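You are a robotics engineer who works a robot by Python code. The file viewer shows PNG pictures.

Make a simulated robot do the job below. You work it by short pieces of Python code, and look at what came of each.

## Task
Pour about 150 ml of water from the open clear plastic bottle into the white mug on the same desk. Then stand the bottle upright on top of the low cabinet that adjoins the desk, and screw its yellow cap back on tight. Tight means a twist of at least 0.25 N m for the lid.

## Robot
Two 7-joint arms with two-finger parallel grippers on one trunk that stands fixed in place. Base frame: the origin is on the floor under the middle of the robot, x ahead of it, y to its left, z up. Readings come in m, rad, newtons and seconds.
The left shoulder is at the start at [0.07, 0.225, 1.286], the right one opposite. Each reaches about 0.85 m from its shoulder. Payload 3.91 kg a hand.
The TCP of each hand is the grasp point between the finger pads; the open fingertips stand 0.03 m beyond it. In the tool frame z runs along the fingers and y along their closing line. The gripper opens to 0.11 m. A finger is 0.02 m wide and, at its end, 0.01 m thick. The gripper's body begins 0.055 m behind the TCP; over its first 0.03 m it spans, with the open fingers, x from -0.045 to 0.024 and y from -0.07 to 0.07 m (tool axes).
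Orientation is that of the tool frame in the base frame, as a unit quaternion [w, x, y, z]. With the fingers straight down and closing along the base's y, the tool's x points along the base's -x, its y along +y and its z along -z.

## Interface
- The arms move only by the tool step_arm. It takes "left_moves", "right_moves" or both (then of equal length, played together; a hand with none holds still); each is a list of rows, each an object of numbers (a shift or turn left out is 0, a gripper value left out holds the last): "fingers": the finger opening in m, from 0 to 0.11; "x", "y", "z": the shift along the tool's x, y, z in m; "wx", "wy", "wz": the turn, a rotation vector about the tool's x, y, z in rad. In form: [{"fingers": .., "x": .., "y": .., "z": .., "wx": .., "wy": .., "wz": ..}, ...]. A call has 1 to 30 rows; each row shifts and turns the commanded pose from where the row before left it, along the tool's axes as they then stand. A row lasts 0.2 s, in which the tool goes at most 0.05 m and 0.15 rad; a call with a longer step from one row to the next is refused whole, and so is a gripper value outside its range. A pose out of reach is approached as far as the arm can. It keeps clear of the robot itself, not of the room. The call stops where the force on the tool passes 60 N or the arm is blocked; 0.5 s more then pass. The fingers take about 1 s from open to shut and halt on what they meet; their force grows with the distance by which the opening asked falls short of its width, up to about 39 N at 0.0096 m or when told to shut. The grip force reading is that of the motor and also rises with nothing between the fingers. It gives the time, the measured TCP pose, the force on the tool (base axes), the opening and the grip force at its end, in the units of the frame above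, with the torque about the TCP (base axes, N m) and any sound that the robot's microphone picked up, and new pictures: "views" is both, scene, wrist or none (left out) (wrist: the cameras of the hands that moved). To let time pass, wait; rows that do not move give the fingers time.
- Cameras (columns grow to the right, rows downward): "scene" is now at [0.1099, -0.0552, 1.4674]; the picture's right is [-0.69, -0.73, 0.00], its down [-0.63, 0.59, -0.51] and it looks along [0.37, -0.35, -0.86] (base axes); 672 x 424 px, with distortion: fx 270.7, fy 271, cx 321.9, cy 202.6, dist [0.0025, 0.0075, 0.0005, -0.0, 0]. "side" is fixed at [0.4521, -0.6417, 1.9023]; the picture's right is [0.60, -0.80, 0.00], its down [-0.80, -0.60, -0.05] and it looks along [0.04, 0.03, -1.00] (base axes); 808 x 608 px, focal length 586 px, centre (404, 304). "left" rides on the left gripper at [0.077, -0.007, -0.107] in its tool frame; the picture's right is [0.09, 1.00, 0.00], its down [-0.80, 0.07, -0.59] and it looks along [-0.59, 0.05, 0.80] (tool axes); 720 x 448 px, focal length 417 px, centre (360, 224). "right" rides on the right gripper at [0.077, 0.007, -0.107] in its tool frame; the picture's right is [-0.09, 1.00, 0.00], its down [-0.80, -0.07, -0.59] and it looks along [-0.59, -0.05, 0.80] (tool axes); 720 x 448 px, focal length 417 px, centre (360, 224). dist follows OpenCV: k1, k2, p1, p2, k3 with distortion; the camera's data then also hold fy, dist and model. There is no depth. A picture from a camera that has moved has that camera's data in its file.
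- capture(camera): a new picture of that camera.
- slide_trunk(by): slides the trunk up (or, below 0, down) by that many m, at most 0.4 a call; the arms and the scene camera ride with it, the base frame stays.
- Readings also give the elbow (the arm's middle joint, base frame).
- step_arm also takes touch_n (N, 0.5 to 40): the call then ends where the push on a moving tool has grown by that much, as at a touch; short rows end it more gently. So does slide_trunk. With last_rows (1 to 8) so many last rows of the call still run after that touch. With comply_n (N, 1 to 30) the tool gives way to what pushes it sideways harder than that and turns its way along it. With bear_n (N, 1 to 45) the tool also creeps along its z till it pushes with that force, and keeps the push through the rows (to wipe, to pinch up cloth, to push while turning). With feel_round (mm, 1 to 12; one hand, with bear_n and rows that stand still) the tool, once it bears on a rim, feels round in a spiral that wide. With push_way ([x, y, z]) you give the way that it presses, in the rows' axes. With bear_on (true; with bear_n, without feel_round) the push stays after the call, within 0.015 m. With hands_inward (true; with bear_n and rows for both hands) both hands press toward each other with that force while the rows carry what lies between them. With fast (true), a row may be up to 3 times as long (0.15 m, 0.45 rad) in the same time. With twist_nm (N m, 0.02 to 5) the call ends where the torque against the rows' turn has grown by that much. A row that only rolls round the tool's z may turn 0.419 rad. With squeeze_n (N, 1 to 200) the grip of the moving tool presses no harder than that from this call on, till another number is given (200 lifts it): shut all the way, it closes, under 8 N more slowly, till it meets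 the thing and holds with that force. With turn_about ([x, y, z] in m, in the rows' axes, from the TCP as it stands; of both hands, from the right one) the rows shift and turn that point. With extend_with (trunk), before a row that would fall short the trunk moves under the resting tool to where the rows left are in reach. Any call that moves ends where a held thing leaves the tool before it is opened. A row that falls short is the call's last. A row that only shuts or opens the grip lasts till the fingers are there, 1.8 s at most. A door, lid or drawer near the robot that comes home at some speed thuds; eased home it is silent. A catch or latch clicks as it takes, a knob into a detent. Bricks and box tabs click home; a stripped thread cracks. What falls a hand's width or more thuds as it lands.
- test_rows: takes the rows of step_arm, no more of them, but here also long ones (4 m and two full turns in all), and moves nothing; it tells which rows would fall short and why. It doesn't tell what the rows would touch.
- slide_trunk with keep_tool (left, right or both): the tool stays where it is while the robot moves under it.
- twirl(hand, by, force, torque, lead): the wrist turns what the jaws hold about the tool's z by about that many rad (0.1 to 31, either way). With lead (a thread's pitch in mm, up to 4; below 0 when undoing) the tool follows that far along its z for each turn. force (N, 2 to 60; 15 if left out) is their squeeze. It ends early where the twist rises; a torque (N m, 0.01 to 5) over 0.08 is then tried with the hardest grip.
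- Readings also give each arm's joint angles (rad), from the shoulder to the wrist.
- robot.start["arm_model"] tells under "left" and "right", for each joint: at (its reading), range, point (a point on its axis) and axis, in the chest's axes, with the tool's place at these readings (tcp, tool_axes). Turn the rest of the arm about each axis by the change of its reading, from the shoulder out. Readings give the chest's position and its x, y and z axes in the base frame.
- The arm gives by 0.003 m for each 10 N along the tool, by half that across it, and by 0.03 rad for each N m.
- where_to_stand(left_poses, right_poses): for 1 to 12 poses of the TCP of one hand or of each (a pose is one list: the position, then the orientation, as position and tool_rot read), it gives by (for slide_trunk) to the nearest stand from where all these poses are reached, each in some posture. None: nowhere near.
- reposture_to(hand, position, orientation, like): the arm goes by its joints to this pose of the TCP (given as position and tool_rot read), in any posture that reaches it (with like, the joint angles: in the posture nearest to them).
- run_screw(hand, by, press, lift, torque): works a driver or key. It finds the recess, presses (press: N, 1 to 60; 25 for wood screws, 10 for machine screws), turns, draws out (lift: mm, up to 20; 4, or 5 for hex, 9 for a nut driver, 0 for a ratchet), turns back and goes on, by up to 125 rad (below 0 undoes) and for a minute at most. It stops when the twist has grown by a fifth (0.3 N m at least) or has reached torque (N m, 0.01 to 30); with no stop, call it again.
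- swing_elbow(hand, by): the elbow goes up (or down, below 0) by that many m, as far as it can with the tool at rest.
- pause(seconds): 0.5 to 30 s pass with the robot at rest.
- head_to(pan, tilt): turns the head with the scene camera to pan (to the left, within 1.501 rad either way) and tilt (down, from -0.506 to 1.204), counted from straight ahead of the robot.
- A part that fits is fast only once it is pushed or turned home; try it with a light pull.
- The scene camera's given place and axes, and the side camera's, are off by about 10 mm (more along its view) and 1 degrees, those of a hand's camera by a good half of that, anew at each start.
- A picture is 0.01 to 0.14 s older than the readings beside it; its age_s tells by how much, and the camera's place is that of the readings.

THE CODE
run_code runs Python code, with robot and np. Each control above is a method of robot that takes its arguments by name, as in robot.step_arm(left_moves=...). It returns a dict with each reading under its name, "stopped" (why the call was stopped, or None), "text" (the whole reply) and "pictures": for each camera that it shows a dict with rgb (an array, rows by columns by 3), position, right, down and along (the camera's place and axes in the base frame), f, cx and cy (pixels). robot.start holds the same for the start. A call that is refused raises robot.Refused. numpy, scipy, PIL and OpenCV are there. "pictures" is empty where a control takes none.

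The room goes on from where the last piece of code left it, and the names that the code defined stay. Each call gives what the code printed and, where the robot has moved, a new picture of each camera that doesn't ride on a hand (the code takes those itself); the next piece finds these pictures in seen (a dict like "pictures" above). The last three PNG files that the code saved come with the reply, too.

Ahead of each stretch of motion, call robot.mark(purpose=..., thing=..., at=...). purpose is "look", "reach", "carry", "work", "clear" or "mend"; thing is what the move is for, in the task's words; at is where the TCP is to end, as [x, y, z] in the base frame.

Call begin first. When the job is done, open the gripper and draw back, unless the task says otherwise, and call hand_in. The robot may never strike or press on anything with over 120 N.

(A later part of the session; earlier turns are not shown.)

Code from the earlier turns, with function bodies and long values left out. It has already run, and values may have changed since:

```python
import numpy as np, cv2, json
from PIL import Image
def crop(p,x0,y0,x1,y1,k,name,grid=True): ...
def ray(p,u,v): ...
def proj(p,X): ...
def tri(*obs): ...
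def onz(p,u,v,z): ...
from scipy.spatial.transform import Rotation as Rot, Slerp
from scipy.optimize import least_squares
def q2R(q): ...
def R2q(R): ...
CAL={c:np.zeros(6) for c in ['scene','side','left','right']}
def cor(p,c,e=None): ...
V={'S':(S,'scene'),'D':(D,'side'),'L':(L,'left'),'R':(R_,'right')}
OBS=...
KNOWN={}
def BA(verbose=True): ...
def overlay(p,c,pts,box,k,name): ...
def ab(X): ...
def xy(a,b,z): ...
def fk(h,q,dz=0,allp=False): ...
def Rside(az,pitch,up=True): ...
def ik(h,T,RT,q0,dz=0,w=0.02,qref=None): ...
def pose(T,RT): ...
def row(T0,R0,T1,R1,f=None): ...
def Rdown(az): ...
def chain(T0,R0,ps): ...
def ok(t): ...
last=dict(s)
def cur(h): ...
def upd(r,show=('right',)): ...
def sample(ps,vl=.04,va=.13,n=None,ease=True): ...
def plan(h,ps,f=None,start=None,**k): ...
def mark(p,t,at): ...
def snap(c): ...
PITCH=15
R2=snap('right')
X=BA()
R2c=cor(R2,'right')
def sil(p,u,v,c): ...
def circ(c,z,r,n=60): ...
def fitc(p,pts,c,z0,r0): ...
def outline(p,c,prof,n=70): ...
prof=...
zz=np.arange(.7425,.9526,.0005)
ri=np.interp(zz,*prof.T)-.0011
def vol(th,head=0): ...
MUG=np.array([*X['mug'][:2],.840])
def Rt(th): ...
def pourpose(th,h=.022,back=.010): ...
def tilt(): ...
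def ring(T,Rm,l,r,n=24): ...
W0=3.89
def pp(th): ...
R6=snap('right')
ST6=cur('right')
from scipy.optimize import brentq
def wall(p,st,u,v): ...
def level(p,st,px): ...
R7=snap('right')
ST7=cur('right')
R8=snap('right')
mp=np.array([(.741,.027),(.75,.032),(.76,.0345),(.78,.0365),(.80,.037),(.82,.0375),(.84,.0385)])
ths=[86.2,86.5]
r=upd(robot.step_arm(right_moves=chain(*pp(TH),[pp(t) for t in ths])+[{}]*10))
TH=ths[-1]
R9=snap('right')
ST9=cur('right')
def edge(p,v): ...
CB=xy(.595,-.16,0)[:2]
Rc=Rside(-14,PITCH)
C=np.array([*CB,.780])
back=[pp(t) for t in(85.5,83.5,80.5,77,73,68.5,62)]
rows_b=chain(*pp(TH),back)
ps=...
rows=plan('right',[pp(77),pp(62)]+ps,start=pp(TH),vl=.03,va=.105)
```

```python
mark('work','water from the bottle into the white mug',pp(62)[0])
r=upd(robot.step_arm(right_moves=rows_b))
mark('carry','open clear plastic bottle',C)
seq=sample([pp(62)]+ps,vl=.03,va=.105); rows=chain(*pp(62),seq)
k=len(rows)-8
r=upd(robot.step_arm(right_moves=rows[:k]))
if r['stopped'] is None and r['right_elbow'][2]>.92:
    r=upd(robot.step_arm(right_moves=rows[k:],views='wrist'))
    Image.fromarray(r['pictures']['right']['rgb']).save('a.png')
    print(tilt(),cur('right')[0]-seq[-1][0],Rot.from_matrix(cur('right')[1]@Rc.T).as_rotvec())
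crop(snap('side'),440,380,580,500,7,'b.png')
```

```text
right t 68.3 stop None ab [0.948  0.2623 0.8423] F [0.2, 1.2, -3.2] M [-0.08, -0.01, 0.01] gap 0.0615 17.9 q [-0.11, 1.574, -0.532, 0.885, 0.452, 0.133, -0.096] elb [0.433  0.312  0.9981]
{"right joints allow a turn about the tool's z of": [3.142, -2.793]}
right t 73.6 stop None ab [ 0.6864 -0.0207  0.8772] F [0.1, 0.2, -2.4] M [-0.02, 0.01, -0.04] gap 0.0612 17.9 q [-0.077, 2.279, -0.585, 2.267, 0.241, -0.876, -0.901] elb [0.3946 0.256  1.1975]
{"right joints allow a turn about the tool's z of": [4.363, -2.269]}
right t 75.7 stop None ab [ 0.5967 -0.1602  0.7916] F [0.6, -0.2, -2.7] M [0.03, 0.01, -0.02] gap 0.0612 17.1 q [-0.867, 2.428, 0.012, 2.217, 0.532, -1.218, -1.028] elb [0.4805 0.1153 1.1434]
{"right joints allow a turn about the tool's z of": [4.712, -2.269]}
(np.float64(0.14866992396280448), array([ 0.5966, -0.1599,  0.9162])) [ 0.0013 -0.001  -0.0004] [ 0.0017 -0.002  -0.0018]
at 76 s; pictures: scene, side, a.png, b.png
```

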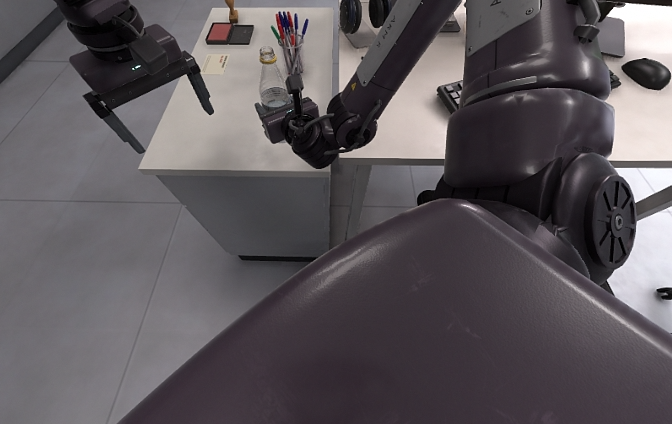

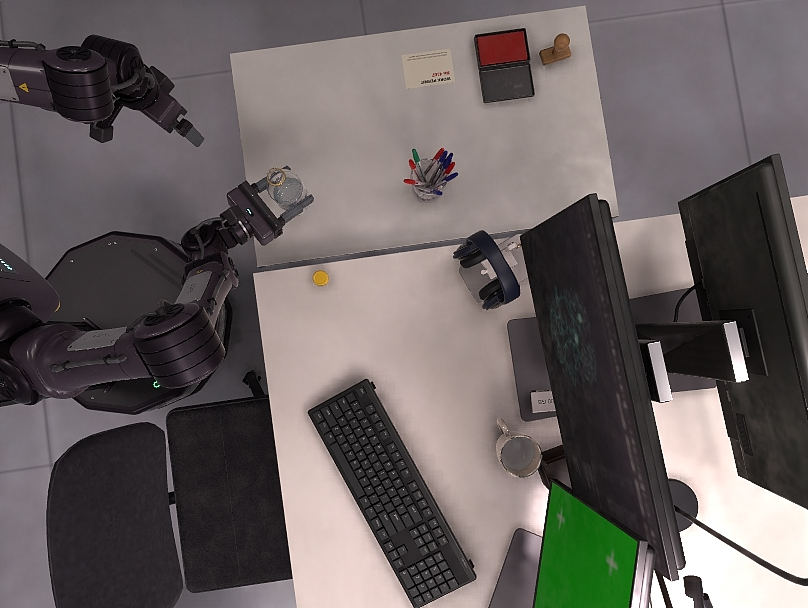

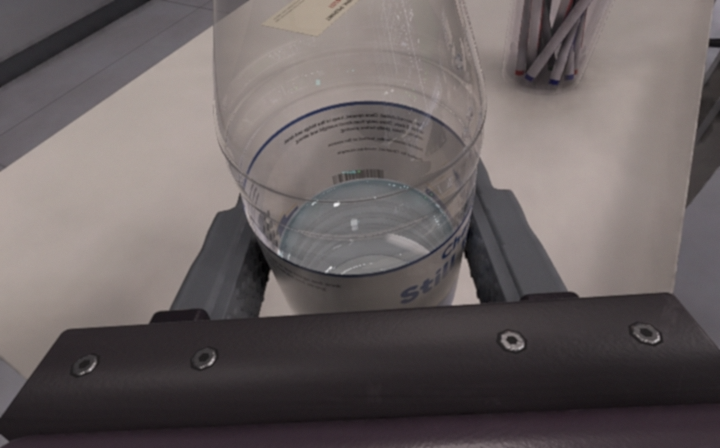

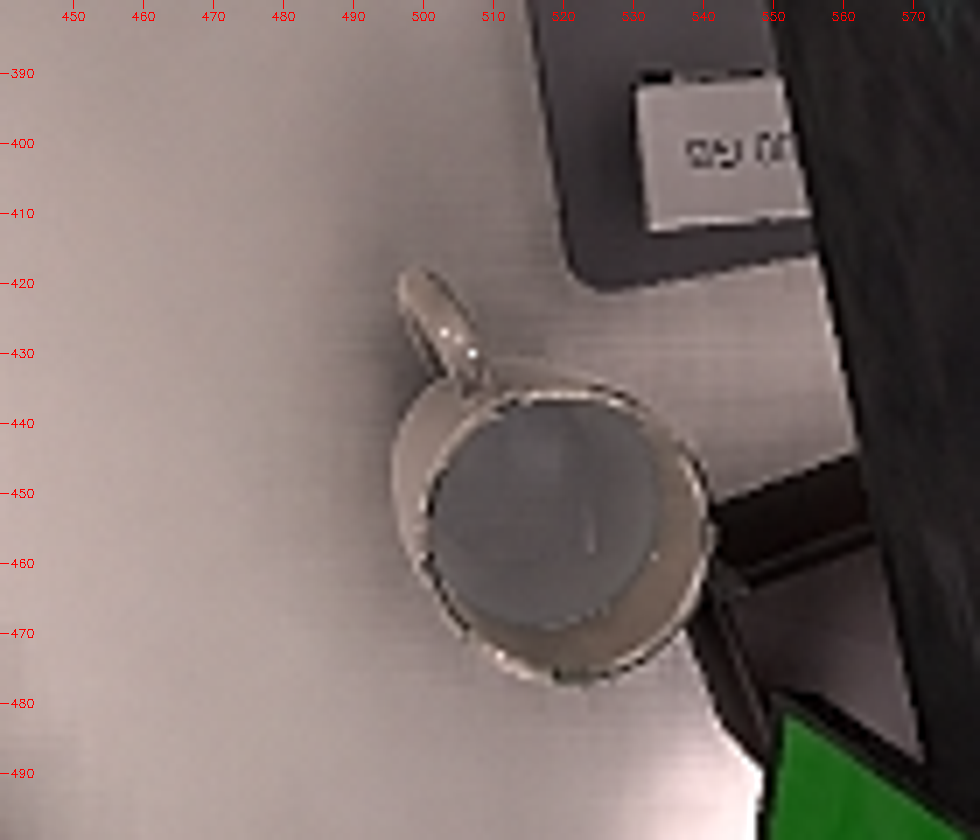

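```python
R10=snap('right');T_,Rm=cur('right');p=cor(R10,'right')
crop(R10,230,140,480,290,5,'a.png')
for u,v in[(365,180),(281,240),(455,228)]:
    z=brentq(lambda z:np.linalg.norm(onz(p,u,v,z)[:2]-T_[:2])-.0308,T_[2]-.04,T_[2]+.012); zb=z-T_[2]+.828
    print(zb,'poured',np.sum(np.pi*ri[(zz<.873)&(zz>zb)]**2)*500)
```

```text
0.8183485347718958 poured 163.0362231731946
0.8155883487871328 poured 170.63267274939105
0.821515644675417 poured 152.40119376651955
at 76 s; pictures: a.png
```

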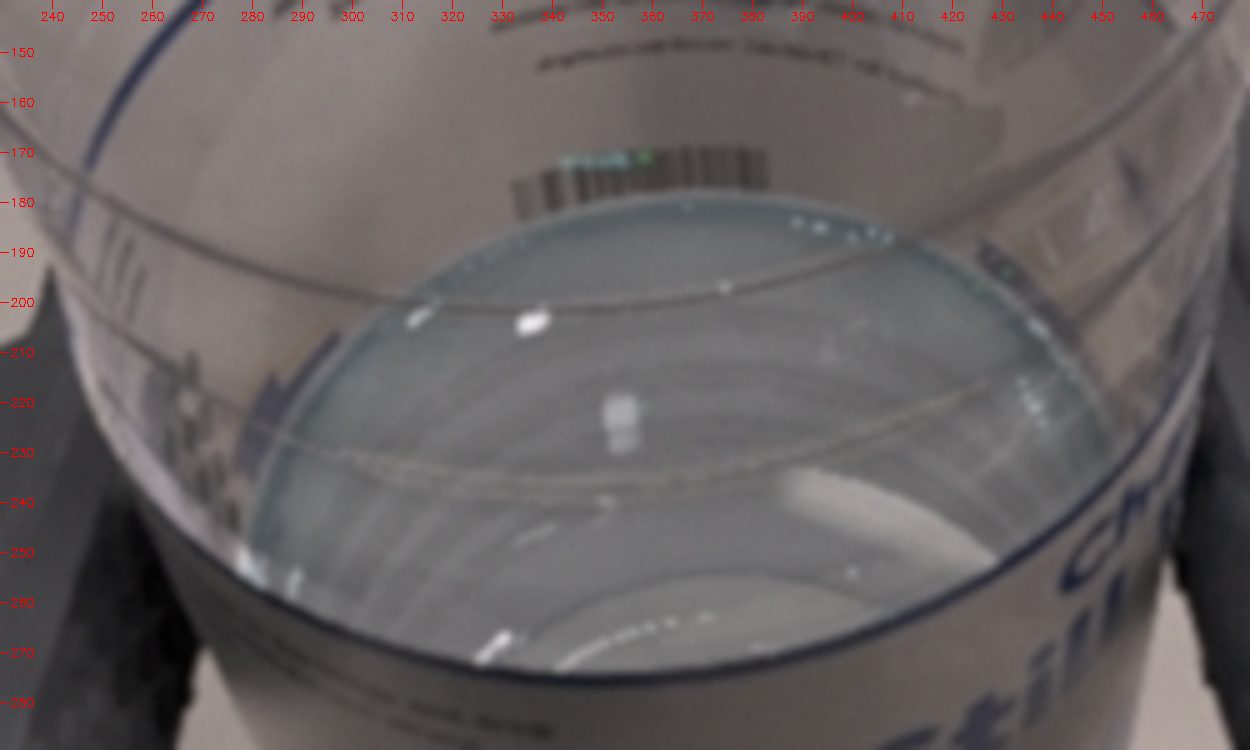

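```python
mark('carry','open clear plastic bottle',C)
d=Rc.T@np.array([0,0,-.002])
r=upd(robot.step_arm(right_moves=[dict(x=float(d[0]),y=float(d[1]),z=float(d[2]))]*10,touch_n=2.5))
print(r['text'].split('\n')[0])
r=upd(robot.pause(seconds=.6));print(tilt())
Image.fromarray(snap('right')['rgb']).save('a.png')
```

```text
right t 78.1 stop stopped in row 10 (right hand): the force on the tool changed by as much as was asked; the commanded pose now lies on the row's line, as far along as the tool got ab [ 0.5984 -0.1603  0.7779] F [0.0, -0.4, -0.3] M [-0.05, 0.0, 0.01] gap 0.0612 17.5 q [-0.944, 2.45, 0.016, 2.178, 0.634, -1.232, -1.084] elb [0.4837 0.1053 1.1275]
{"right joints allow a turn about the tool's z of": [4.538, -2.269], 'stopped in row 10 (right hand)': "the force on the tool changed by as much as was asked; the commanded pose now lies on the row's line, as far along as the tool got"}
time: 78.1
right t 78.7 stop None ab [ 0.5979 -0.1605  0.7779] F [1.1, -0.6, -0.1] M [-0.09, 0.03, 0.01] gap 0.0612 17.1 q [-0.946, 2.452, 0.017, 2.178, 0.632, -1.234, -1.084] elb [0.4837 0.1053 1.1275]
{'left_mean force': [-0.26, -0.04, 0.03], 'right_mean force': [0.02, -0.48, -0.51]}
(np.float64(0.1787661914833531), array([ 0.5976, -0.1604,  0.9025]))
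at 79 s; pictures: scene, side, a.png
```

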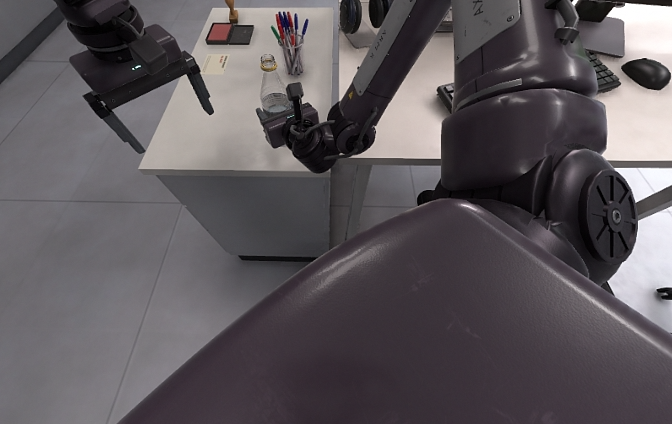

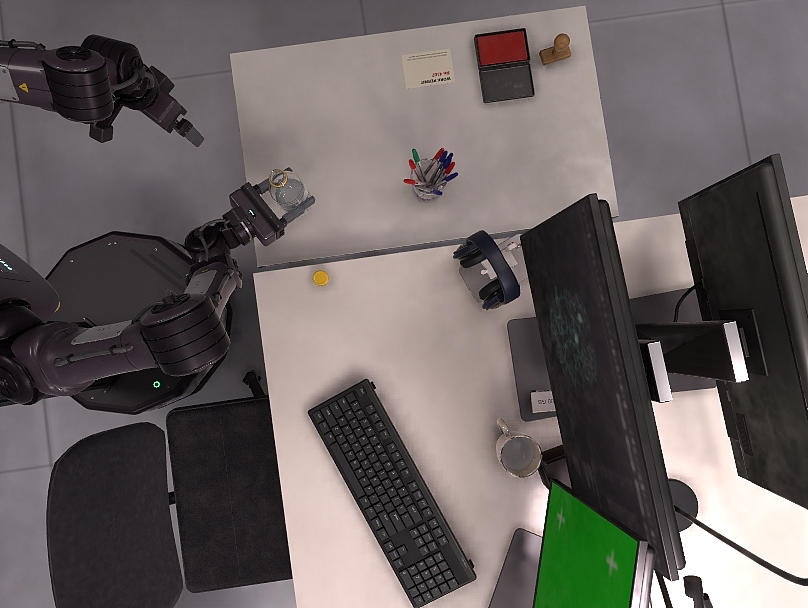

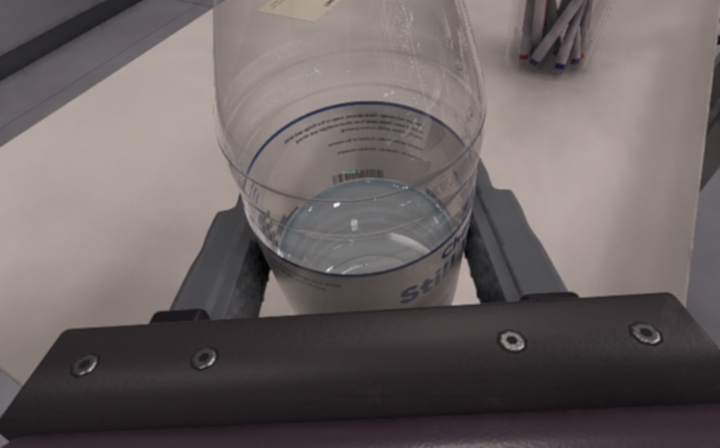

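```python
Tset,Rset=cur('right'); CB=(Tset+Rset@[0,-.0003,-.0007])[:2]
mark('clear','open clear plastic bottle',Tset-Rc[:,2]*.07+[0,0,.13])
rows=[dict(fingers=.10),dict(z=-.012),dict(z=-.023),dict(z=-.023),dict(z=-.012)]
t=robot.test_rows(right_moves=rows)['text'];print(t)
if t.startswith('every'):
    r=upd(robot.step_arm(right_moves=rows))
    r=upd(robot.slide_trunk(by=.13),('left','right'))
    R11=snap('right');ST11=cur('right')
    overlay(R11,'right',circ(CB,.9025,.0126,30)+circ(CB,.890,.0157,30),(200,60,520,330),4,'a.png')
```

```text
right hand would fall short: row 4, 5 (row 4: joint 2, 5 at its end (1 is at the shoulder); short by 0.007 m and 0.0 rad; another posture of the arm reaches the last pose; with extend_with the robot looks for a place from which the rows are in reach)
at 79 s; pictures: scene, side
```

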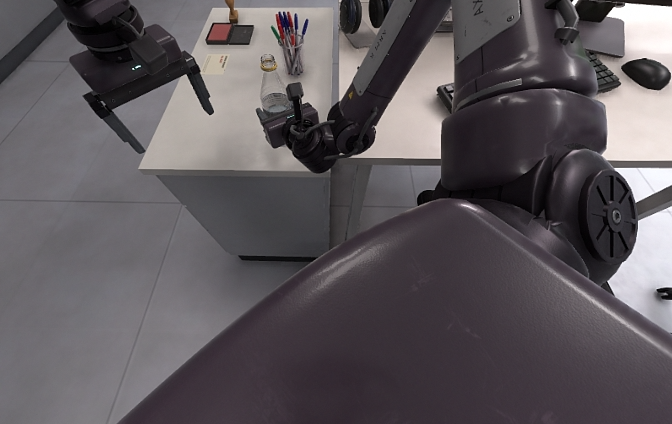

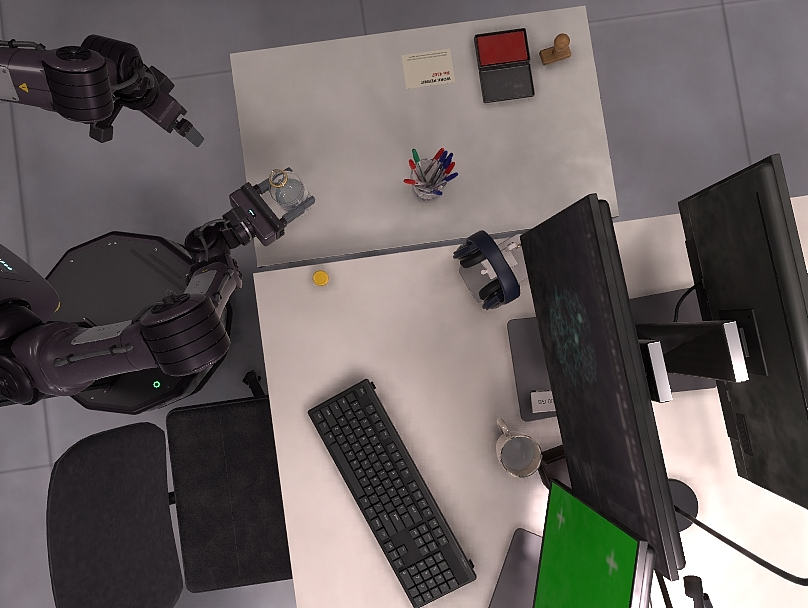

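```python
hz=np.array([*Rc[:2,2],0]);hz/=np.linalg.norm(hz)
ret=(Tset-hz*.055+[0,0,.055],Rside(-14,20))
CAP=X['cap'][:2].copy()
print(robot.test_rows(right_moves=plan('right',[ret],vl=.025))['text'])
for up in(.09,.13,.16):
  o=np.array([0,0,-up])
  for az in(0,45,70):
    ps=[ret,(np.array([*CAP,.86])+o,Rdown(az)),(np.array([*CAP,.772])+o,Rdown(az)),(np.array([*CAP,.92])+o,Rdown(az)),(np.array([*CB,.97])+o,Rdown(az+20)),(np.array([*CB,.922])+o,Rdown(az+20))]
    print(up,az,ok(robot.test_rows(right_moves=chain(Tset,Rset,ps)+[dict(wz=.5)]*12)['text']))
  TLc,RLc=cur('left');Rl=Rside(-50,25,False);CL=np.array([*CB,.776])
  print('L',ok(robot.test_rows(left_moves=chain(TLc,RLc,[(CL+o-Rl[:,2]*.13,Rl),(CL+o-Rl[:,2]*.005,Rl)]))['text']))
```

```text
every row is in reach
0.09 0 row 15, 16, 17, 18 (row 15: joint 5, 7 at its end (1 is at the shoulder); s
0.09 45 row 17, 18 (row 17: joint 5, 7 at its end (1 is at the shoulder); short by 
0.09 70 row 18 (row 18: joint 5, 7 at its end (1 is at the shoulder); short by 0.00
L OK
0.13 0 row 15, 16, 17, 18 (row 15: joint 1, 5, 7 at its end (1 is at the shoulder)
0.13 45 row 17, 18 (row 17: joint 1, 5, 7 at its end (1 is at the shoulder); short 
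0.13 70 row 18 (row 18: joint 1, 5, 7 at its end (1 is at the shoulder); short by 0
L OK
0.16 0 row 15, 16, 17, 18 (row 15: joint 1, 7 at its end (1 is at the shoulder); s
0.16 45 row 17, 18 (row 17: joint 1, 7 at its end (1 is at the shoulder); short by 
0.16 70 row 18 (row 18: joint 1, 7 at its end (1 is at the shoulder); short by 0.00
L OK
at 79 s; pictures: scene, side
```

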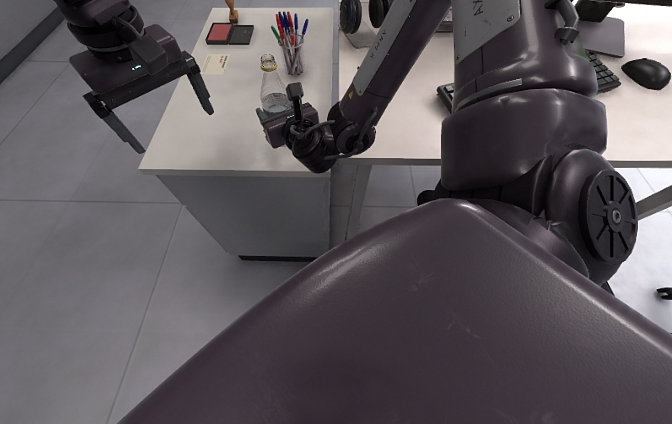

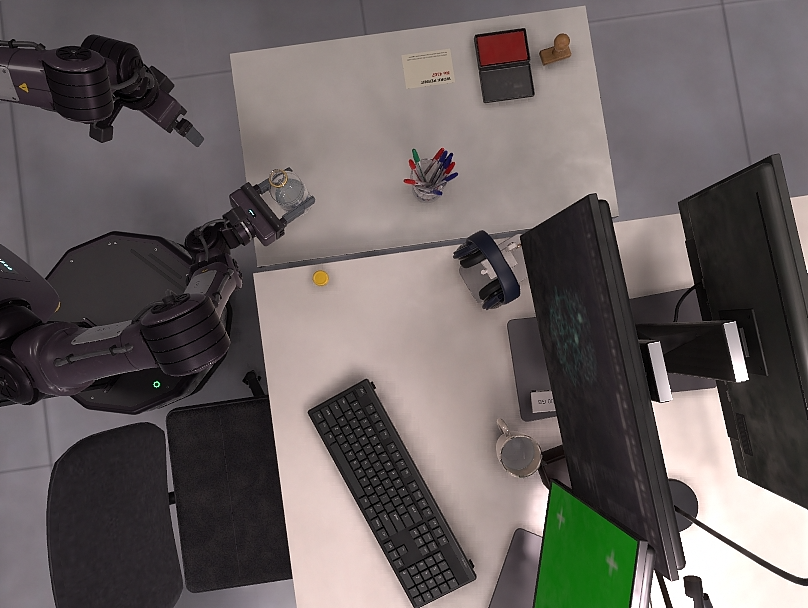

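```python
mark('clear','open clear plastic bottle',ret[0]+[0,0,.13])
r=upd(robot.step_arm(right_moves=[dict(fingers=.10)]+plan('right',[ret],vl=.025)))
if r['stopped'] is None:
    r=upd(robot.slide_trunk(by=.13),('left','right'))
    R11=snap('right');ST11=cur('right')
    overlay(R11,'right',circ(CB,.9025,.0126,30)+circ(CB,.890,.0157,30),(240,100,480,330),5,'a.png')
```

```text
right t 81.1 stop None ab [ 0.5503 -0.1344  0.833 ] F [0.1, -0.3, 0.1] M [-0.01, 0.01, -0.03] gap 0.1002 0.0 q [-0.529, 1.95, 0.01, 2.47, 0.147, -1.173, -1.216] elb [0.4579 0.2546 1.0935]
{"right joints allow a turn about the tool's z of": [4.712, -2.967]}
left t 83.3 stop None ab [ 0.4258 -0.2861  1.0485] F [0.0, -0.1, 0.1] M [0.0, -0.01, 0.03] gap 0.1102 0.0 q [2.19, -0.257, -1.969, 0.998, -1.461, 0.798, 2.745] elb [ 0.1239 -0.3128  1.3019]
right t 83.3 stop None ab [ 0.5501 -0.1336  0.9641] F [0.0, 0.4, 0.7] M [0.0, 0.0, -0.02] gap 0.1002 0.1 q [-0.531, 1.955, 0.007, 2.47, 0.157, -1.173, -1.218] elb [0.4578 0.2531 1.2281]
at 83 s; pictures: scene, side, a.png
```

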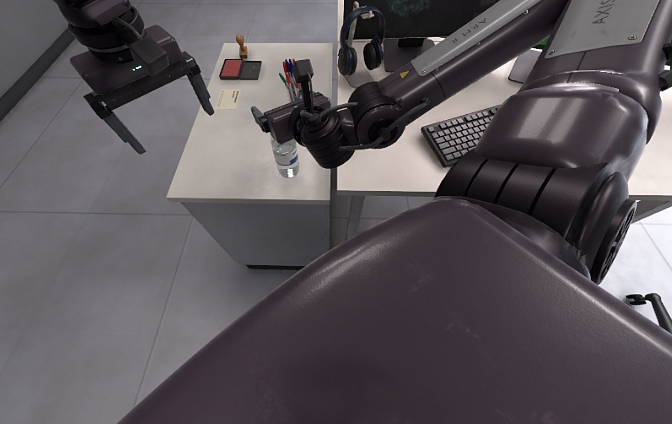

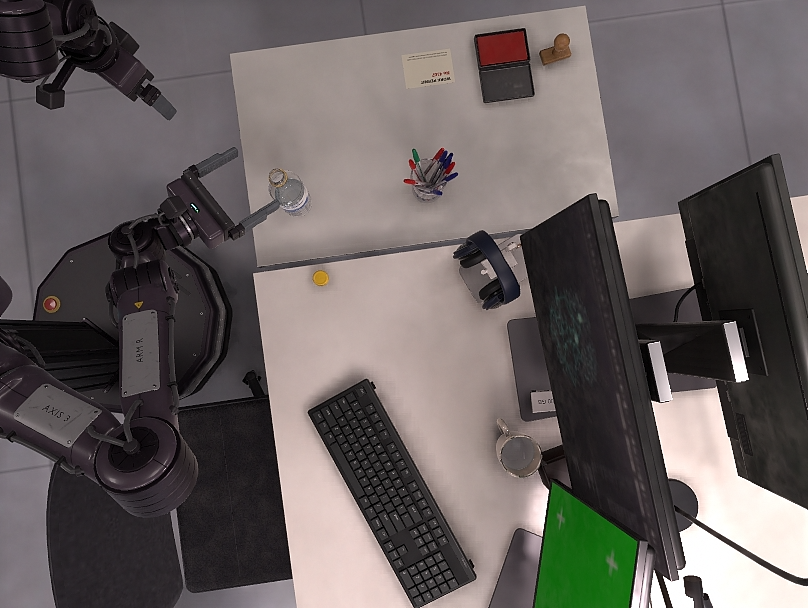

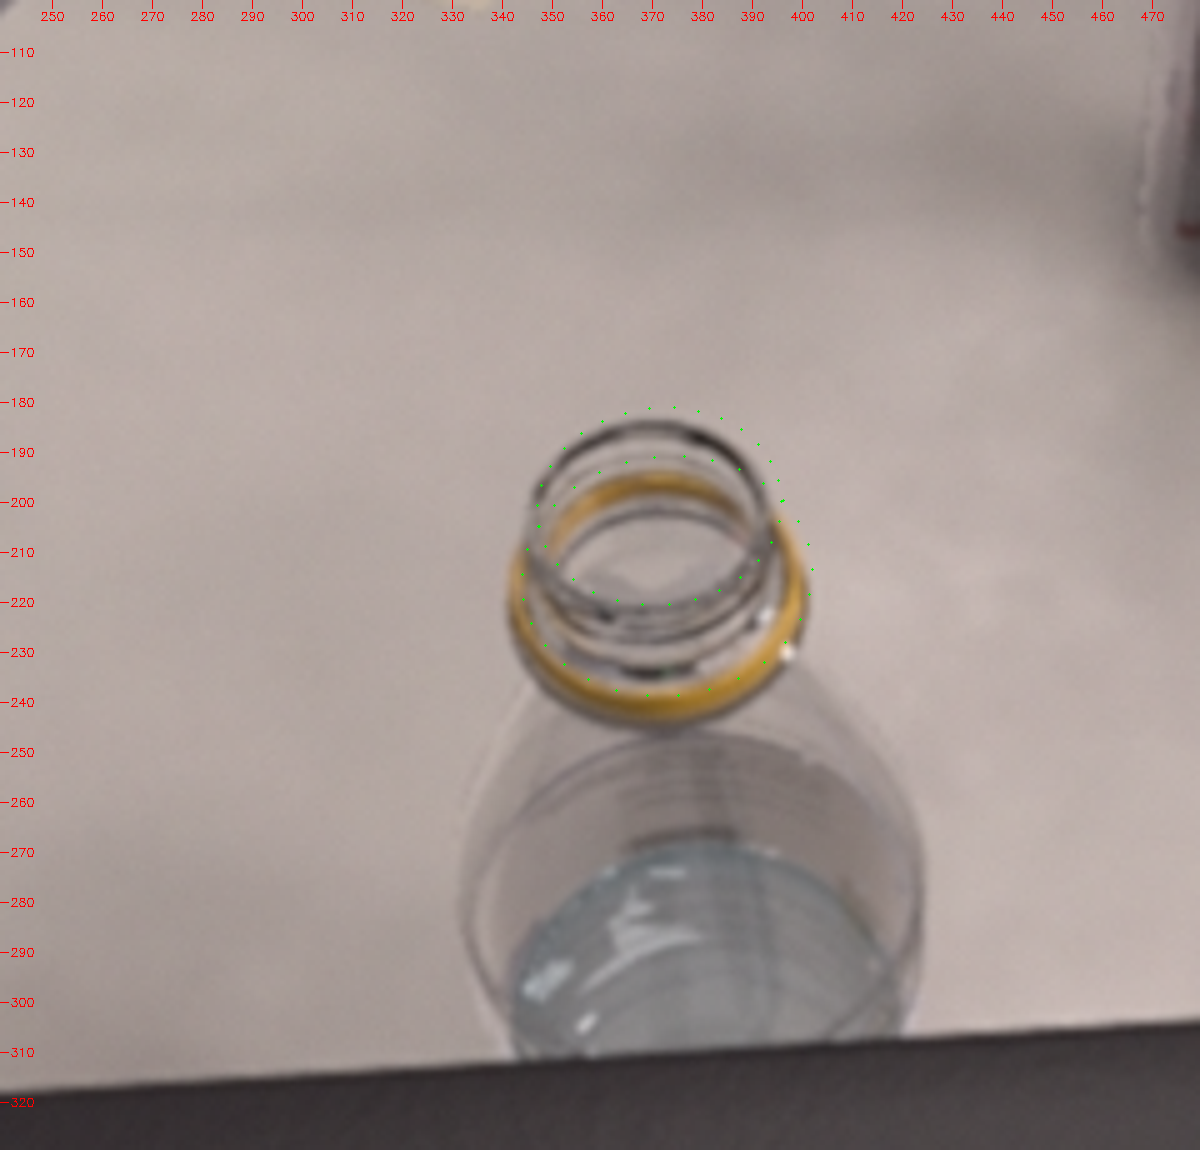

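```python
p=cor(R11,'right'); CB=onz(p,370.7,218.3,.890)[:2]*.7+CB*.3; print(CB,ab(np.array([*CB,0])))
CL=np.array([*CB,.778]); Rl=Rside(-50,23,False); GL=CL-Rl[:,2]*.010
Rk=Rdown(25); K1=np.array([*CAP,.825])
n=17
rr=plan('right',[(np.array([.452,-.41,.94]),Slerp([0,1],Rot.from_matrix([cur('right')[1],Rk]))(.65).as_matrix()),(K1,Rk)],f=.06,n=n)
rl=plan('left',[(GL-Rl[:,2]*.085,Rl)],n=n)
print(max(np.linalg.norm([r['x'],r['y'],r['z']]) for r in rr+rl),max(np.linalg.norm([r['wx'],r['wy'],r['wz']]) for r in rr+rl))
t=robot.test_rows(right_moves=rr,left_moves=rl)['text'];print(t)
if t.startswith('every'):
    mark('reach','yellow cap',[*CAP,.7725])
    r=upd(robot.step_arm(right_moves=rr,left_moves=rl),('left','right'))
    R12=snap('right');L1=snap('left');ST12=cur('right');STL1=cur('left')
    overlay(R12,'right',circ(CAP,.7525,.0155,30),(220,40,520,260),4,'a.png')
    pf=prof.copy();pf[:,0]-=.05
    overlay(L1,'left',outline(cor(L1,'left'),CB,pf),(100,0,620,380),2,'b.png')
```

```text
[ 0.534  -0.3075] [ 0.5951 -0.1602  0.    ]
0.027812319485204115 0.09343147433226714
every row is in reach
left t 87.6 stop None ab [ 0.5053 -0.1667  0.8151] F [0.6, 0.3, -0.7] M [0.04, 0.03, -0.04] gap 0.1102 0.1 q [1.574, -0.141, -2.328, 1.534, 0.183, -0.719, 1.991] elb [ 0.1355 -0.3773  1.1272]
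right t 87.6 stop None ab [0.6297 0.0118 0.825 ] F [0.0, -0.2, 0.1] M [0.02, 0.01, -0.02] gap 0.0602 0.0 q [-0.667, 2.276, -0.005, 1.763, -0.695, 0.384, -1.377] elb [0.4651 0.1742 1.2818]
{"left joints allow a turn about the tool's z of": [0.698, -2.793], "right joints allow a turn about the tool's z of": [4.538, -1.745]}
at 88 s; pictures: scene, side, a.png, b.png
```

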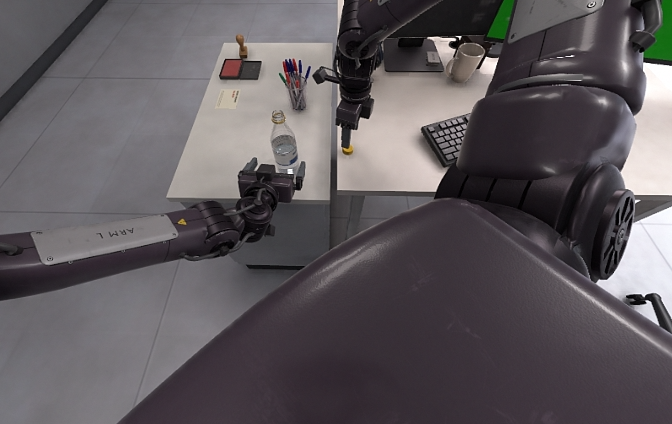

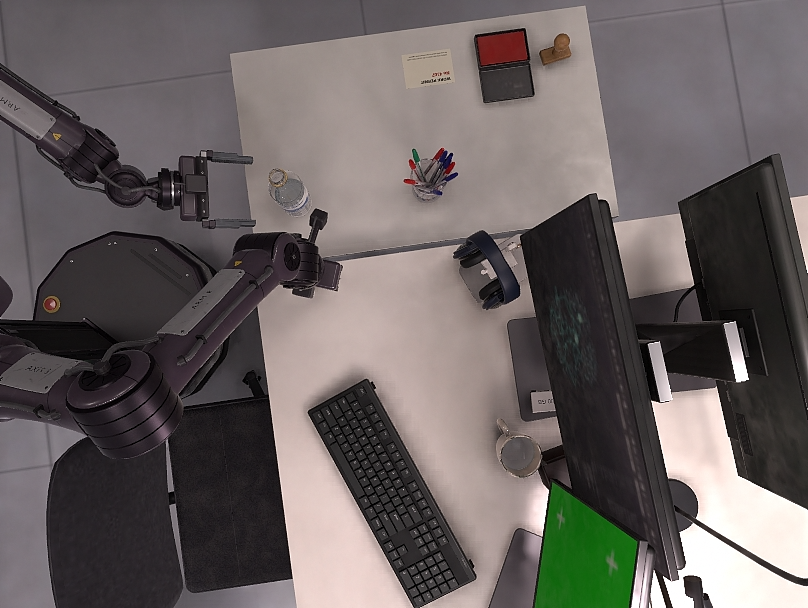

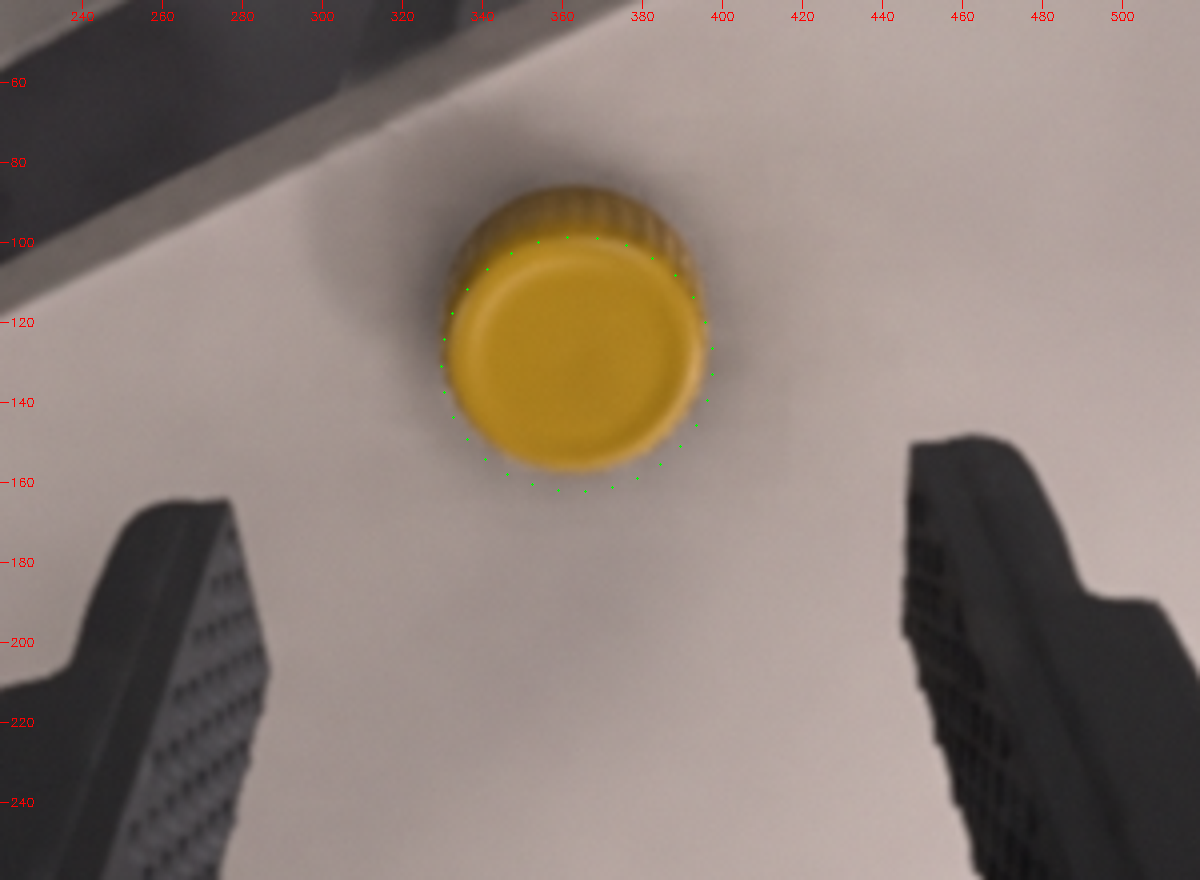

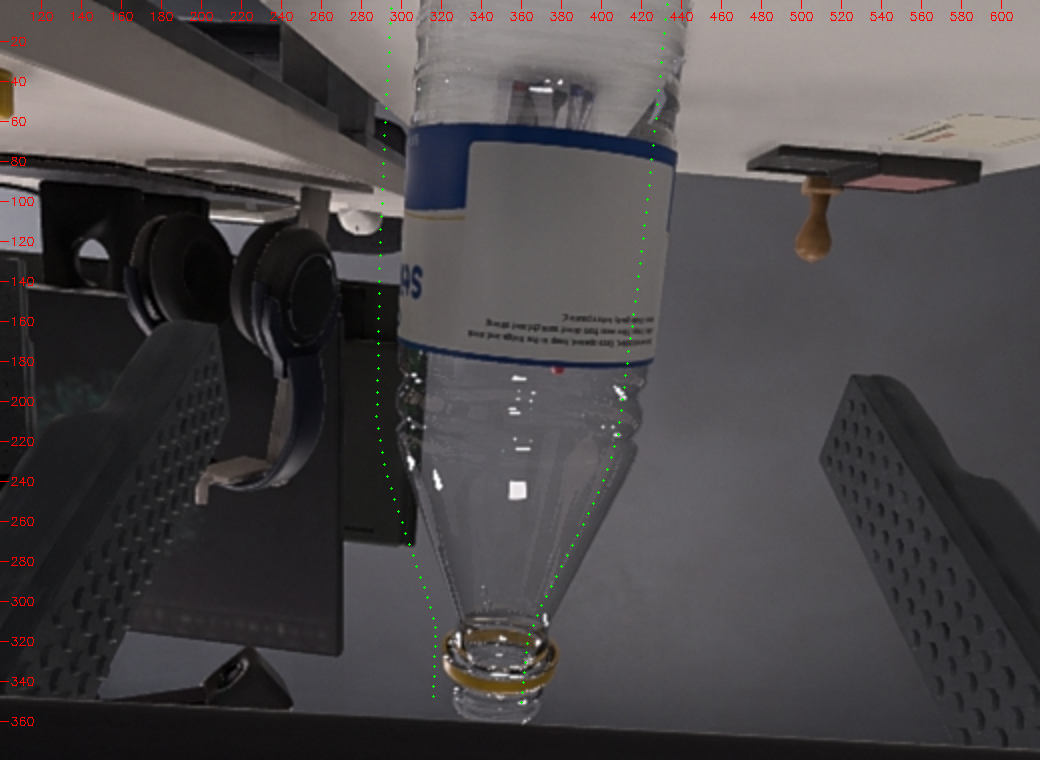

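```python
D3=seen['side'];S3=seen['scene']
crop(L1,180,140,560,360,4,'a.png');crop(D3,255,155,320,225,12,'b.png')
V.update(L1=(L1,'left'),R12=(R12,'right'),R11=(R11,'right'),S3=(S3,'scene'))
OBS['cap'].append(('R12',362.8,127.3))
T_,Rm=STL1
for n,loc,o in[('g1',[.0092,-.056,.03],[('L1',208,162)]),('g2',[-.01,-.056,.03],[('L1',214,208)]),('g3',[.0092,.056,.03],[('L1',525.5,187)]),('g4',[-.01,.056,.03],[('L1',509.5,229)])]:
    OBS[n]=o;KNOWN[n]=(T_+Rm@loc,.001)
OBS['ring2']=[('R11',370.7,218.3),('L1',349.7,330),('D',277.5,177.3)]
X=BA(False);print(CAL,X['cap'],X['ring2'],X['neck'],X['cNR'])
for n in('cap','ring2','g1','g2','g3','g4','k1','green','cNL'): print(n,[np.round(proj(cor(*V[v]),X[n])-[a,b],1).tolist() for v,a,b in OBS[n]], (Rm.T@(X[n]-T_)))
print(onz(cor(R12,'right'),362.8,127.3,.7525))
```

```text
{'scene': array([ 0.0005,  0.001 , -0.0071,  0.0016, -0.0143,  0.0067]), 'side': array([ 0.0019,  0.0077, -0.0049, -0.0012,  0.0042, -0.0011]), 'left': array([-0.0063, -0.0088,  0.0035,  0.0011,  0.0084,  0.0012]), 'right': array([-0.0009, -0.0027, -0.0014, -0.0001, -0.0034,  0.0004])} [ 0.4379 -0.4527  0.75  ] [ 0.5339 -0.3074  0.8886] [ 0.5229 -0.6001  0.9399] [ 0.3762 -0.3248  0.6935]
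cap [[0.1, 0.7], [0.3, -0.3], [0.3, 0.1], [0.1, 0.1]] [ 0.0047 -0.1658  0.1536]
ring2 [[0.1, -0.1], [-0.1, -0.2], [-0.8, -0.7]] [-0.103   0.0013  0.0535]
g1 [[-0.0, 0.0]] [ 0.0092 -0.0558  0.0301]
g2 [[-0.0, 0.0]] [-0.01   -0.0559  0.0301]
g3 [[-0.0, -0.0]] [0.0092 0.0562 0.0299]
g4 [[-0.0, 0.0]] [-0.0099  0.0562  0.03  ]
k1 [[-0.2, -0.1], [0.1, 0.3], [0.2, 0.1]] [-0.0163  0.3029  0.3468]
green [[0.2, -0.2], [-0.2, 0.0], [0.2, -0.1], [-0.2, 0.4], [0.1, 0.1]] [-0.1497  0.0543  0.2991]
cNL [[0.0, -0.1], [0.0, -0.0], [0.5, -0.3], [-0.4, 0.2]] [0.1269 0.3249 0.0133]
[ 0.439  -0.4522  0.7525]
at 88 s; pictures: a.png, b.png
```

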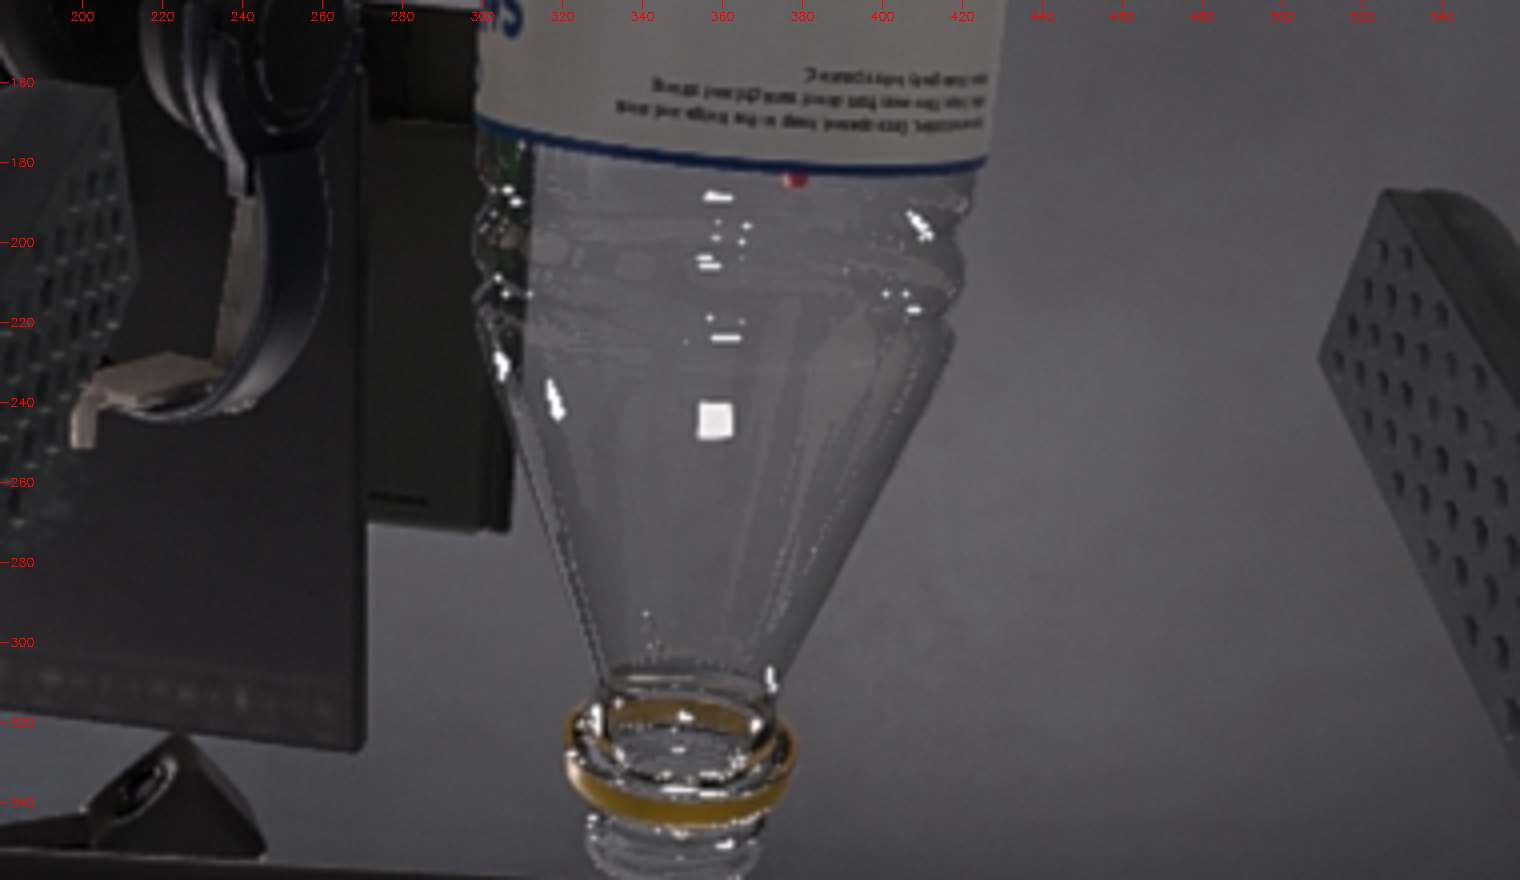

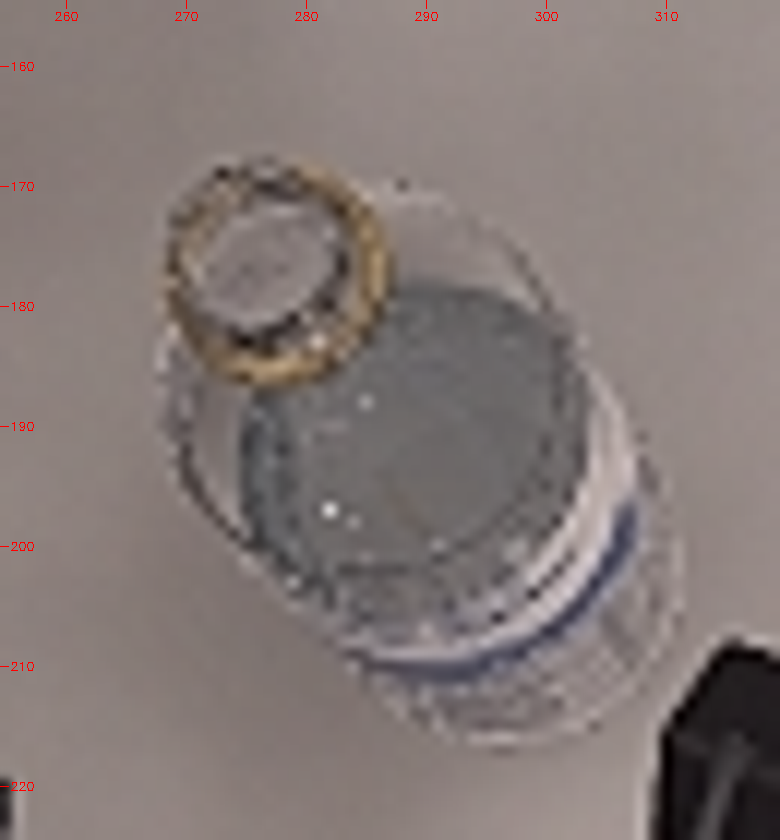

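```python
CAP=X['cap'][:2].copy();CB=X['ring2'][:2].copy()
L1c=cor(L1,'left');R12c=cor(R12,'right')
overlay(L1,'left',circ(CAP,.74,.015,40)+circ(CAP,.752,.015,40),(0,15,60,80),12,'a.png')
def ymask(p):
    a=p['rgb'].astype(float); return ((a[...,0]-a[...,2])/(a[...,0]+a[...,2]+10))
def ycont(p,box,th=.3):
    m=cv2.resize(ymask(p),None,fx=4,fy=4,interpolation=cv2.INTER_CUBIC)>th
    mm=np.zeros(m.shape,np.uint8);x0,y0,x1,y1=[4*v for v in box];mm[y0:y1,x0:x1]=m[y0:y1,x0:x1]
    c=max(cv2.findContours(mm,cv2.RETR_EXTERNAL,cv2.CHAIN_APPROX_NONE)[0],key=len)[:,0].astype(float)
    return (c+.5)/4-.5
from scipy.spatial import ConvexHull
def hulld(p,P3,pts):
    e=ConvexHull(np.array([proj(p,P) for P in P3])).equations
    return (pts@e[:,:2].T+e[:,2]).max(1)
def capm(c,zb,h,r): return circ(c,zb,r,48)+circ(c,zb+h-.001,r,48)+circ(c,zb+h,r-.001,48)
c=ycont(R12,(320,70,410,170))[::8]
for zb in(.738,.74,.742):
    so=least_squares(lambda x:hulld(R12c,capm(x[:2]/1000,zb,x[2]/1000,x[3]/1000),c),[*(CAP*1000),12,15]);print(zb,so.x,np.std(so.fun))
print('lip',fitc(L1c,[(347,360.5),(326,349),(369.5,352)],CB,.9,.0126))
```

```text
0.738 [ 437.6441 -452.8659   12.4768   15.0199] 0.41775701820945504
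0.74 [ 438.3995 -452.5816   12.3577   14.8641] 0.4177570181777398
0.742 [ 439.1549 -452.2973   12.2386   14.7082] 0.4177570181856965
lip (array([0.9001, 0.0123]), array([-0.    ,  0.0001, -0.0001]))
at 88 s; pictures: a.png
```

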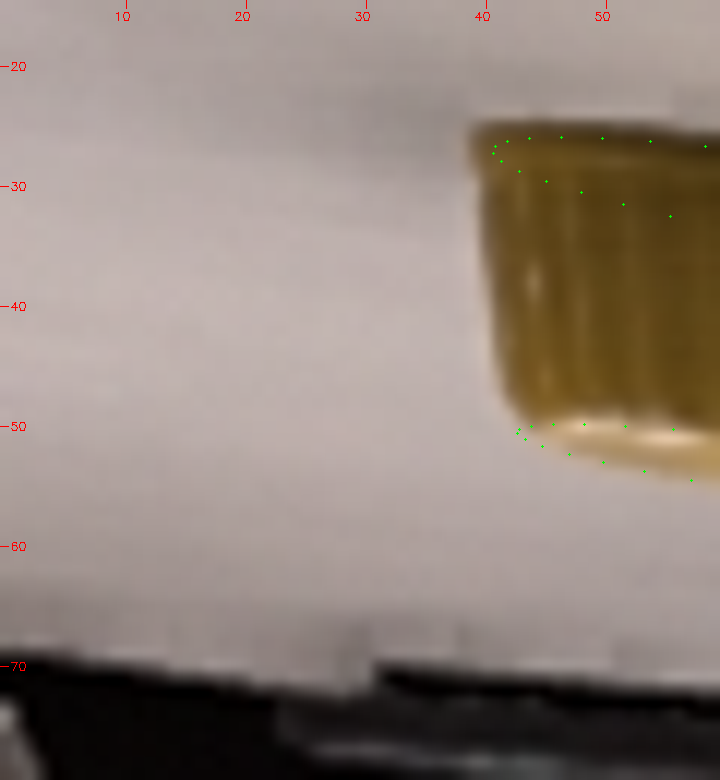

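```python
CAP=np.array([.4381,-.4527]);K2=np.array([*CAP,.7718])
CL=np.array([*CB,.778]);GL=CL-Rl[:,2]*.010
rr=plan('right',[(K2,Rk)],f=.045,n=6);rl=plan('left',[(GL,Rl)],f=.095,n=6)
t=robot.test_rows(right_moves=rr,left_moves=rl)['text'];print(t)
if t.startswith('every'):
    mark('reach','yellow cap',K2)
    r=upd(robot.step_arm(right_moves=rr,left_moves=rl),('left','right'))
    R13=snap('right');L2=snap('left');ST13=cur('right');STL2=cur('left')
    print(ST13[1].T@(K2-ST13[0]),Rot.from_matrix(ST13[1].T@Rk).as_rotvec(),STL2[1].T@(GL-STL2[0]),Rot.from_matrix(STL2[1].T@Rl).as_rotvec())
    c=ycont(R13,(300,100,430,260))[::8];p=cor(R13,'right')
    so=least_squares(lambda x:hulld(p,capm(x[:2]/1000,.7393,x[2]/1000,x[3]/1000),c),[*(CAP*1000),12,15]);print(so.x,np.std(so.fun),ST13[1].T@(np.array([*so.x[:2]/1000,.7393])-ST13[0]))
    overlay(R13,'right',circ(CAP,.7518,.0145,30),(220,80,520,300),4,'a.png')
    overlay(L2,'left',outline(cor(L2,'left'),CB,pf),(100,0,620,380),2,'b.png')
```

```text
every row is in reach
left t 89.4 stop None ab [ 0.5874 -0.1624  0.782 ] F [-0.2, -0.3, 0.7] M [-0.01, 0.0, -0.01] gap 0.0952 0.0 q [1.227, -0.22, -2.08, 1.061, 0.138, -0.469, 1.663] elb [ 0.1355 -0.342   1.0343]
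right t 89.4 stop None ab [0.6303 0.0107 0.7715] F [0.9, 0.9, 0.7] M [0.01, -0.03, -0.03] gap 0.0452 0.1 q [-0.874, 2.271, 0.065, 1.686, -0.604, 0.328, -1.36] elb [0.4826 0.1559 1.2501]
{"left joints allow a turn about the tool's z of": [0.698, -2.094], "right joints allow a turn about the tool's z of": [4.538, -1.745]}
[ 0.0003 -0.0005 -0.0003] [-0.0015 -0.0024  0.0012] [ 0.0007 -0.0016 -0.0014] [ 0.0007  0.003  -0.0025]
[ 438.1403 -451.6282   14.5842   14.403 ] 1.1314660098770073 [ 0.0007 -0.0014  0.0322]
at 89 s; pictures: scene, side, a.png, b.png
```

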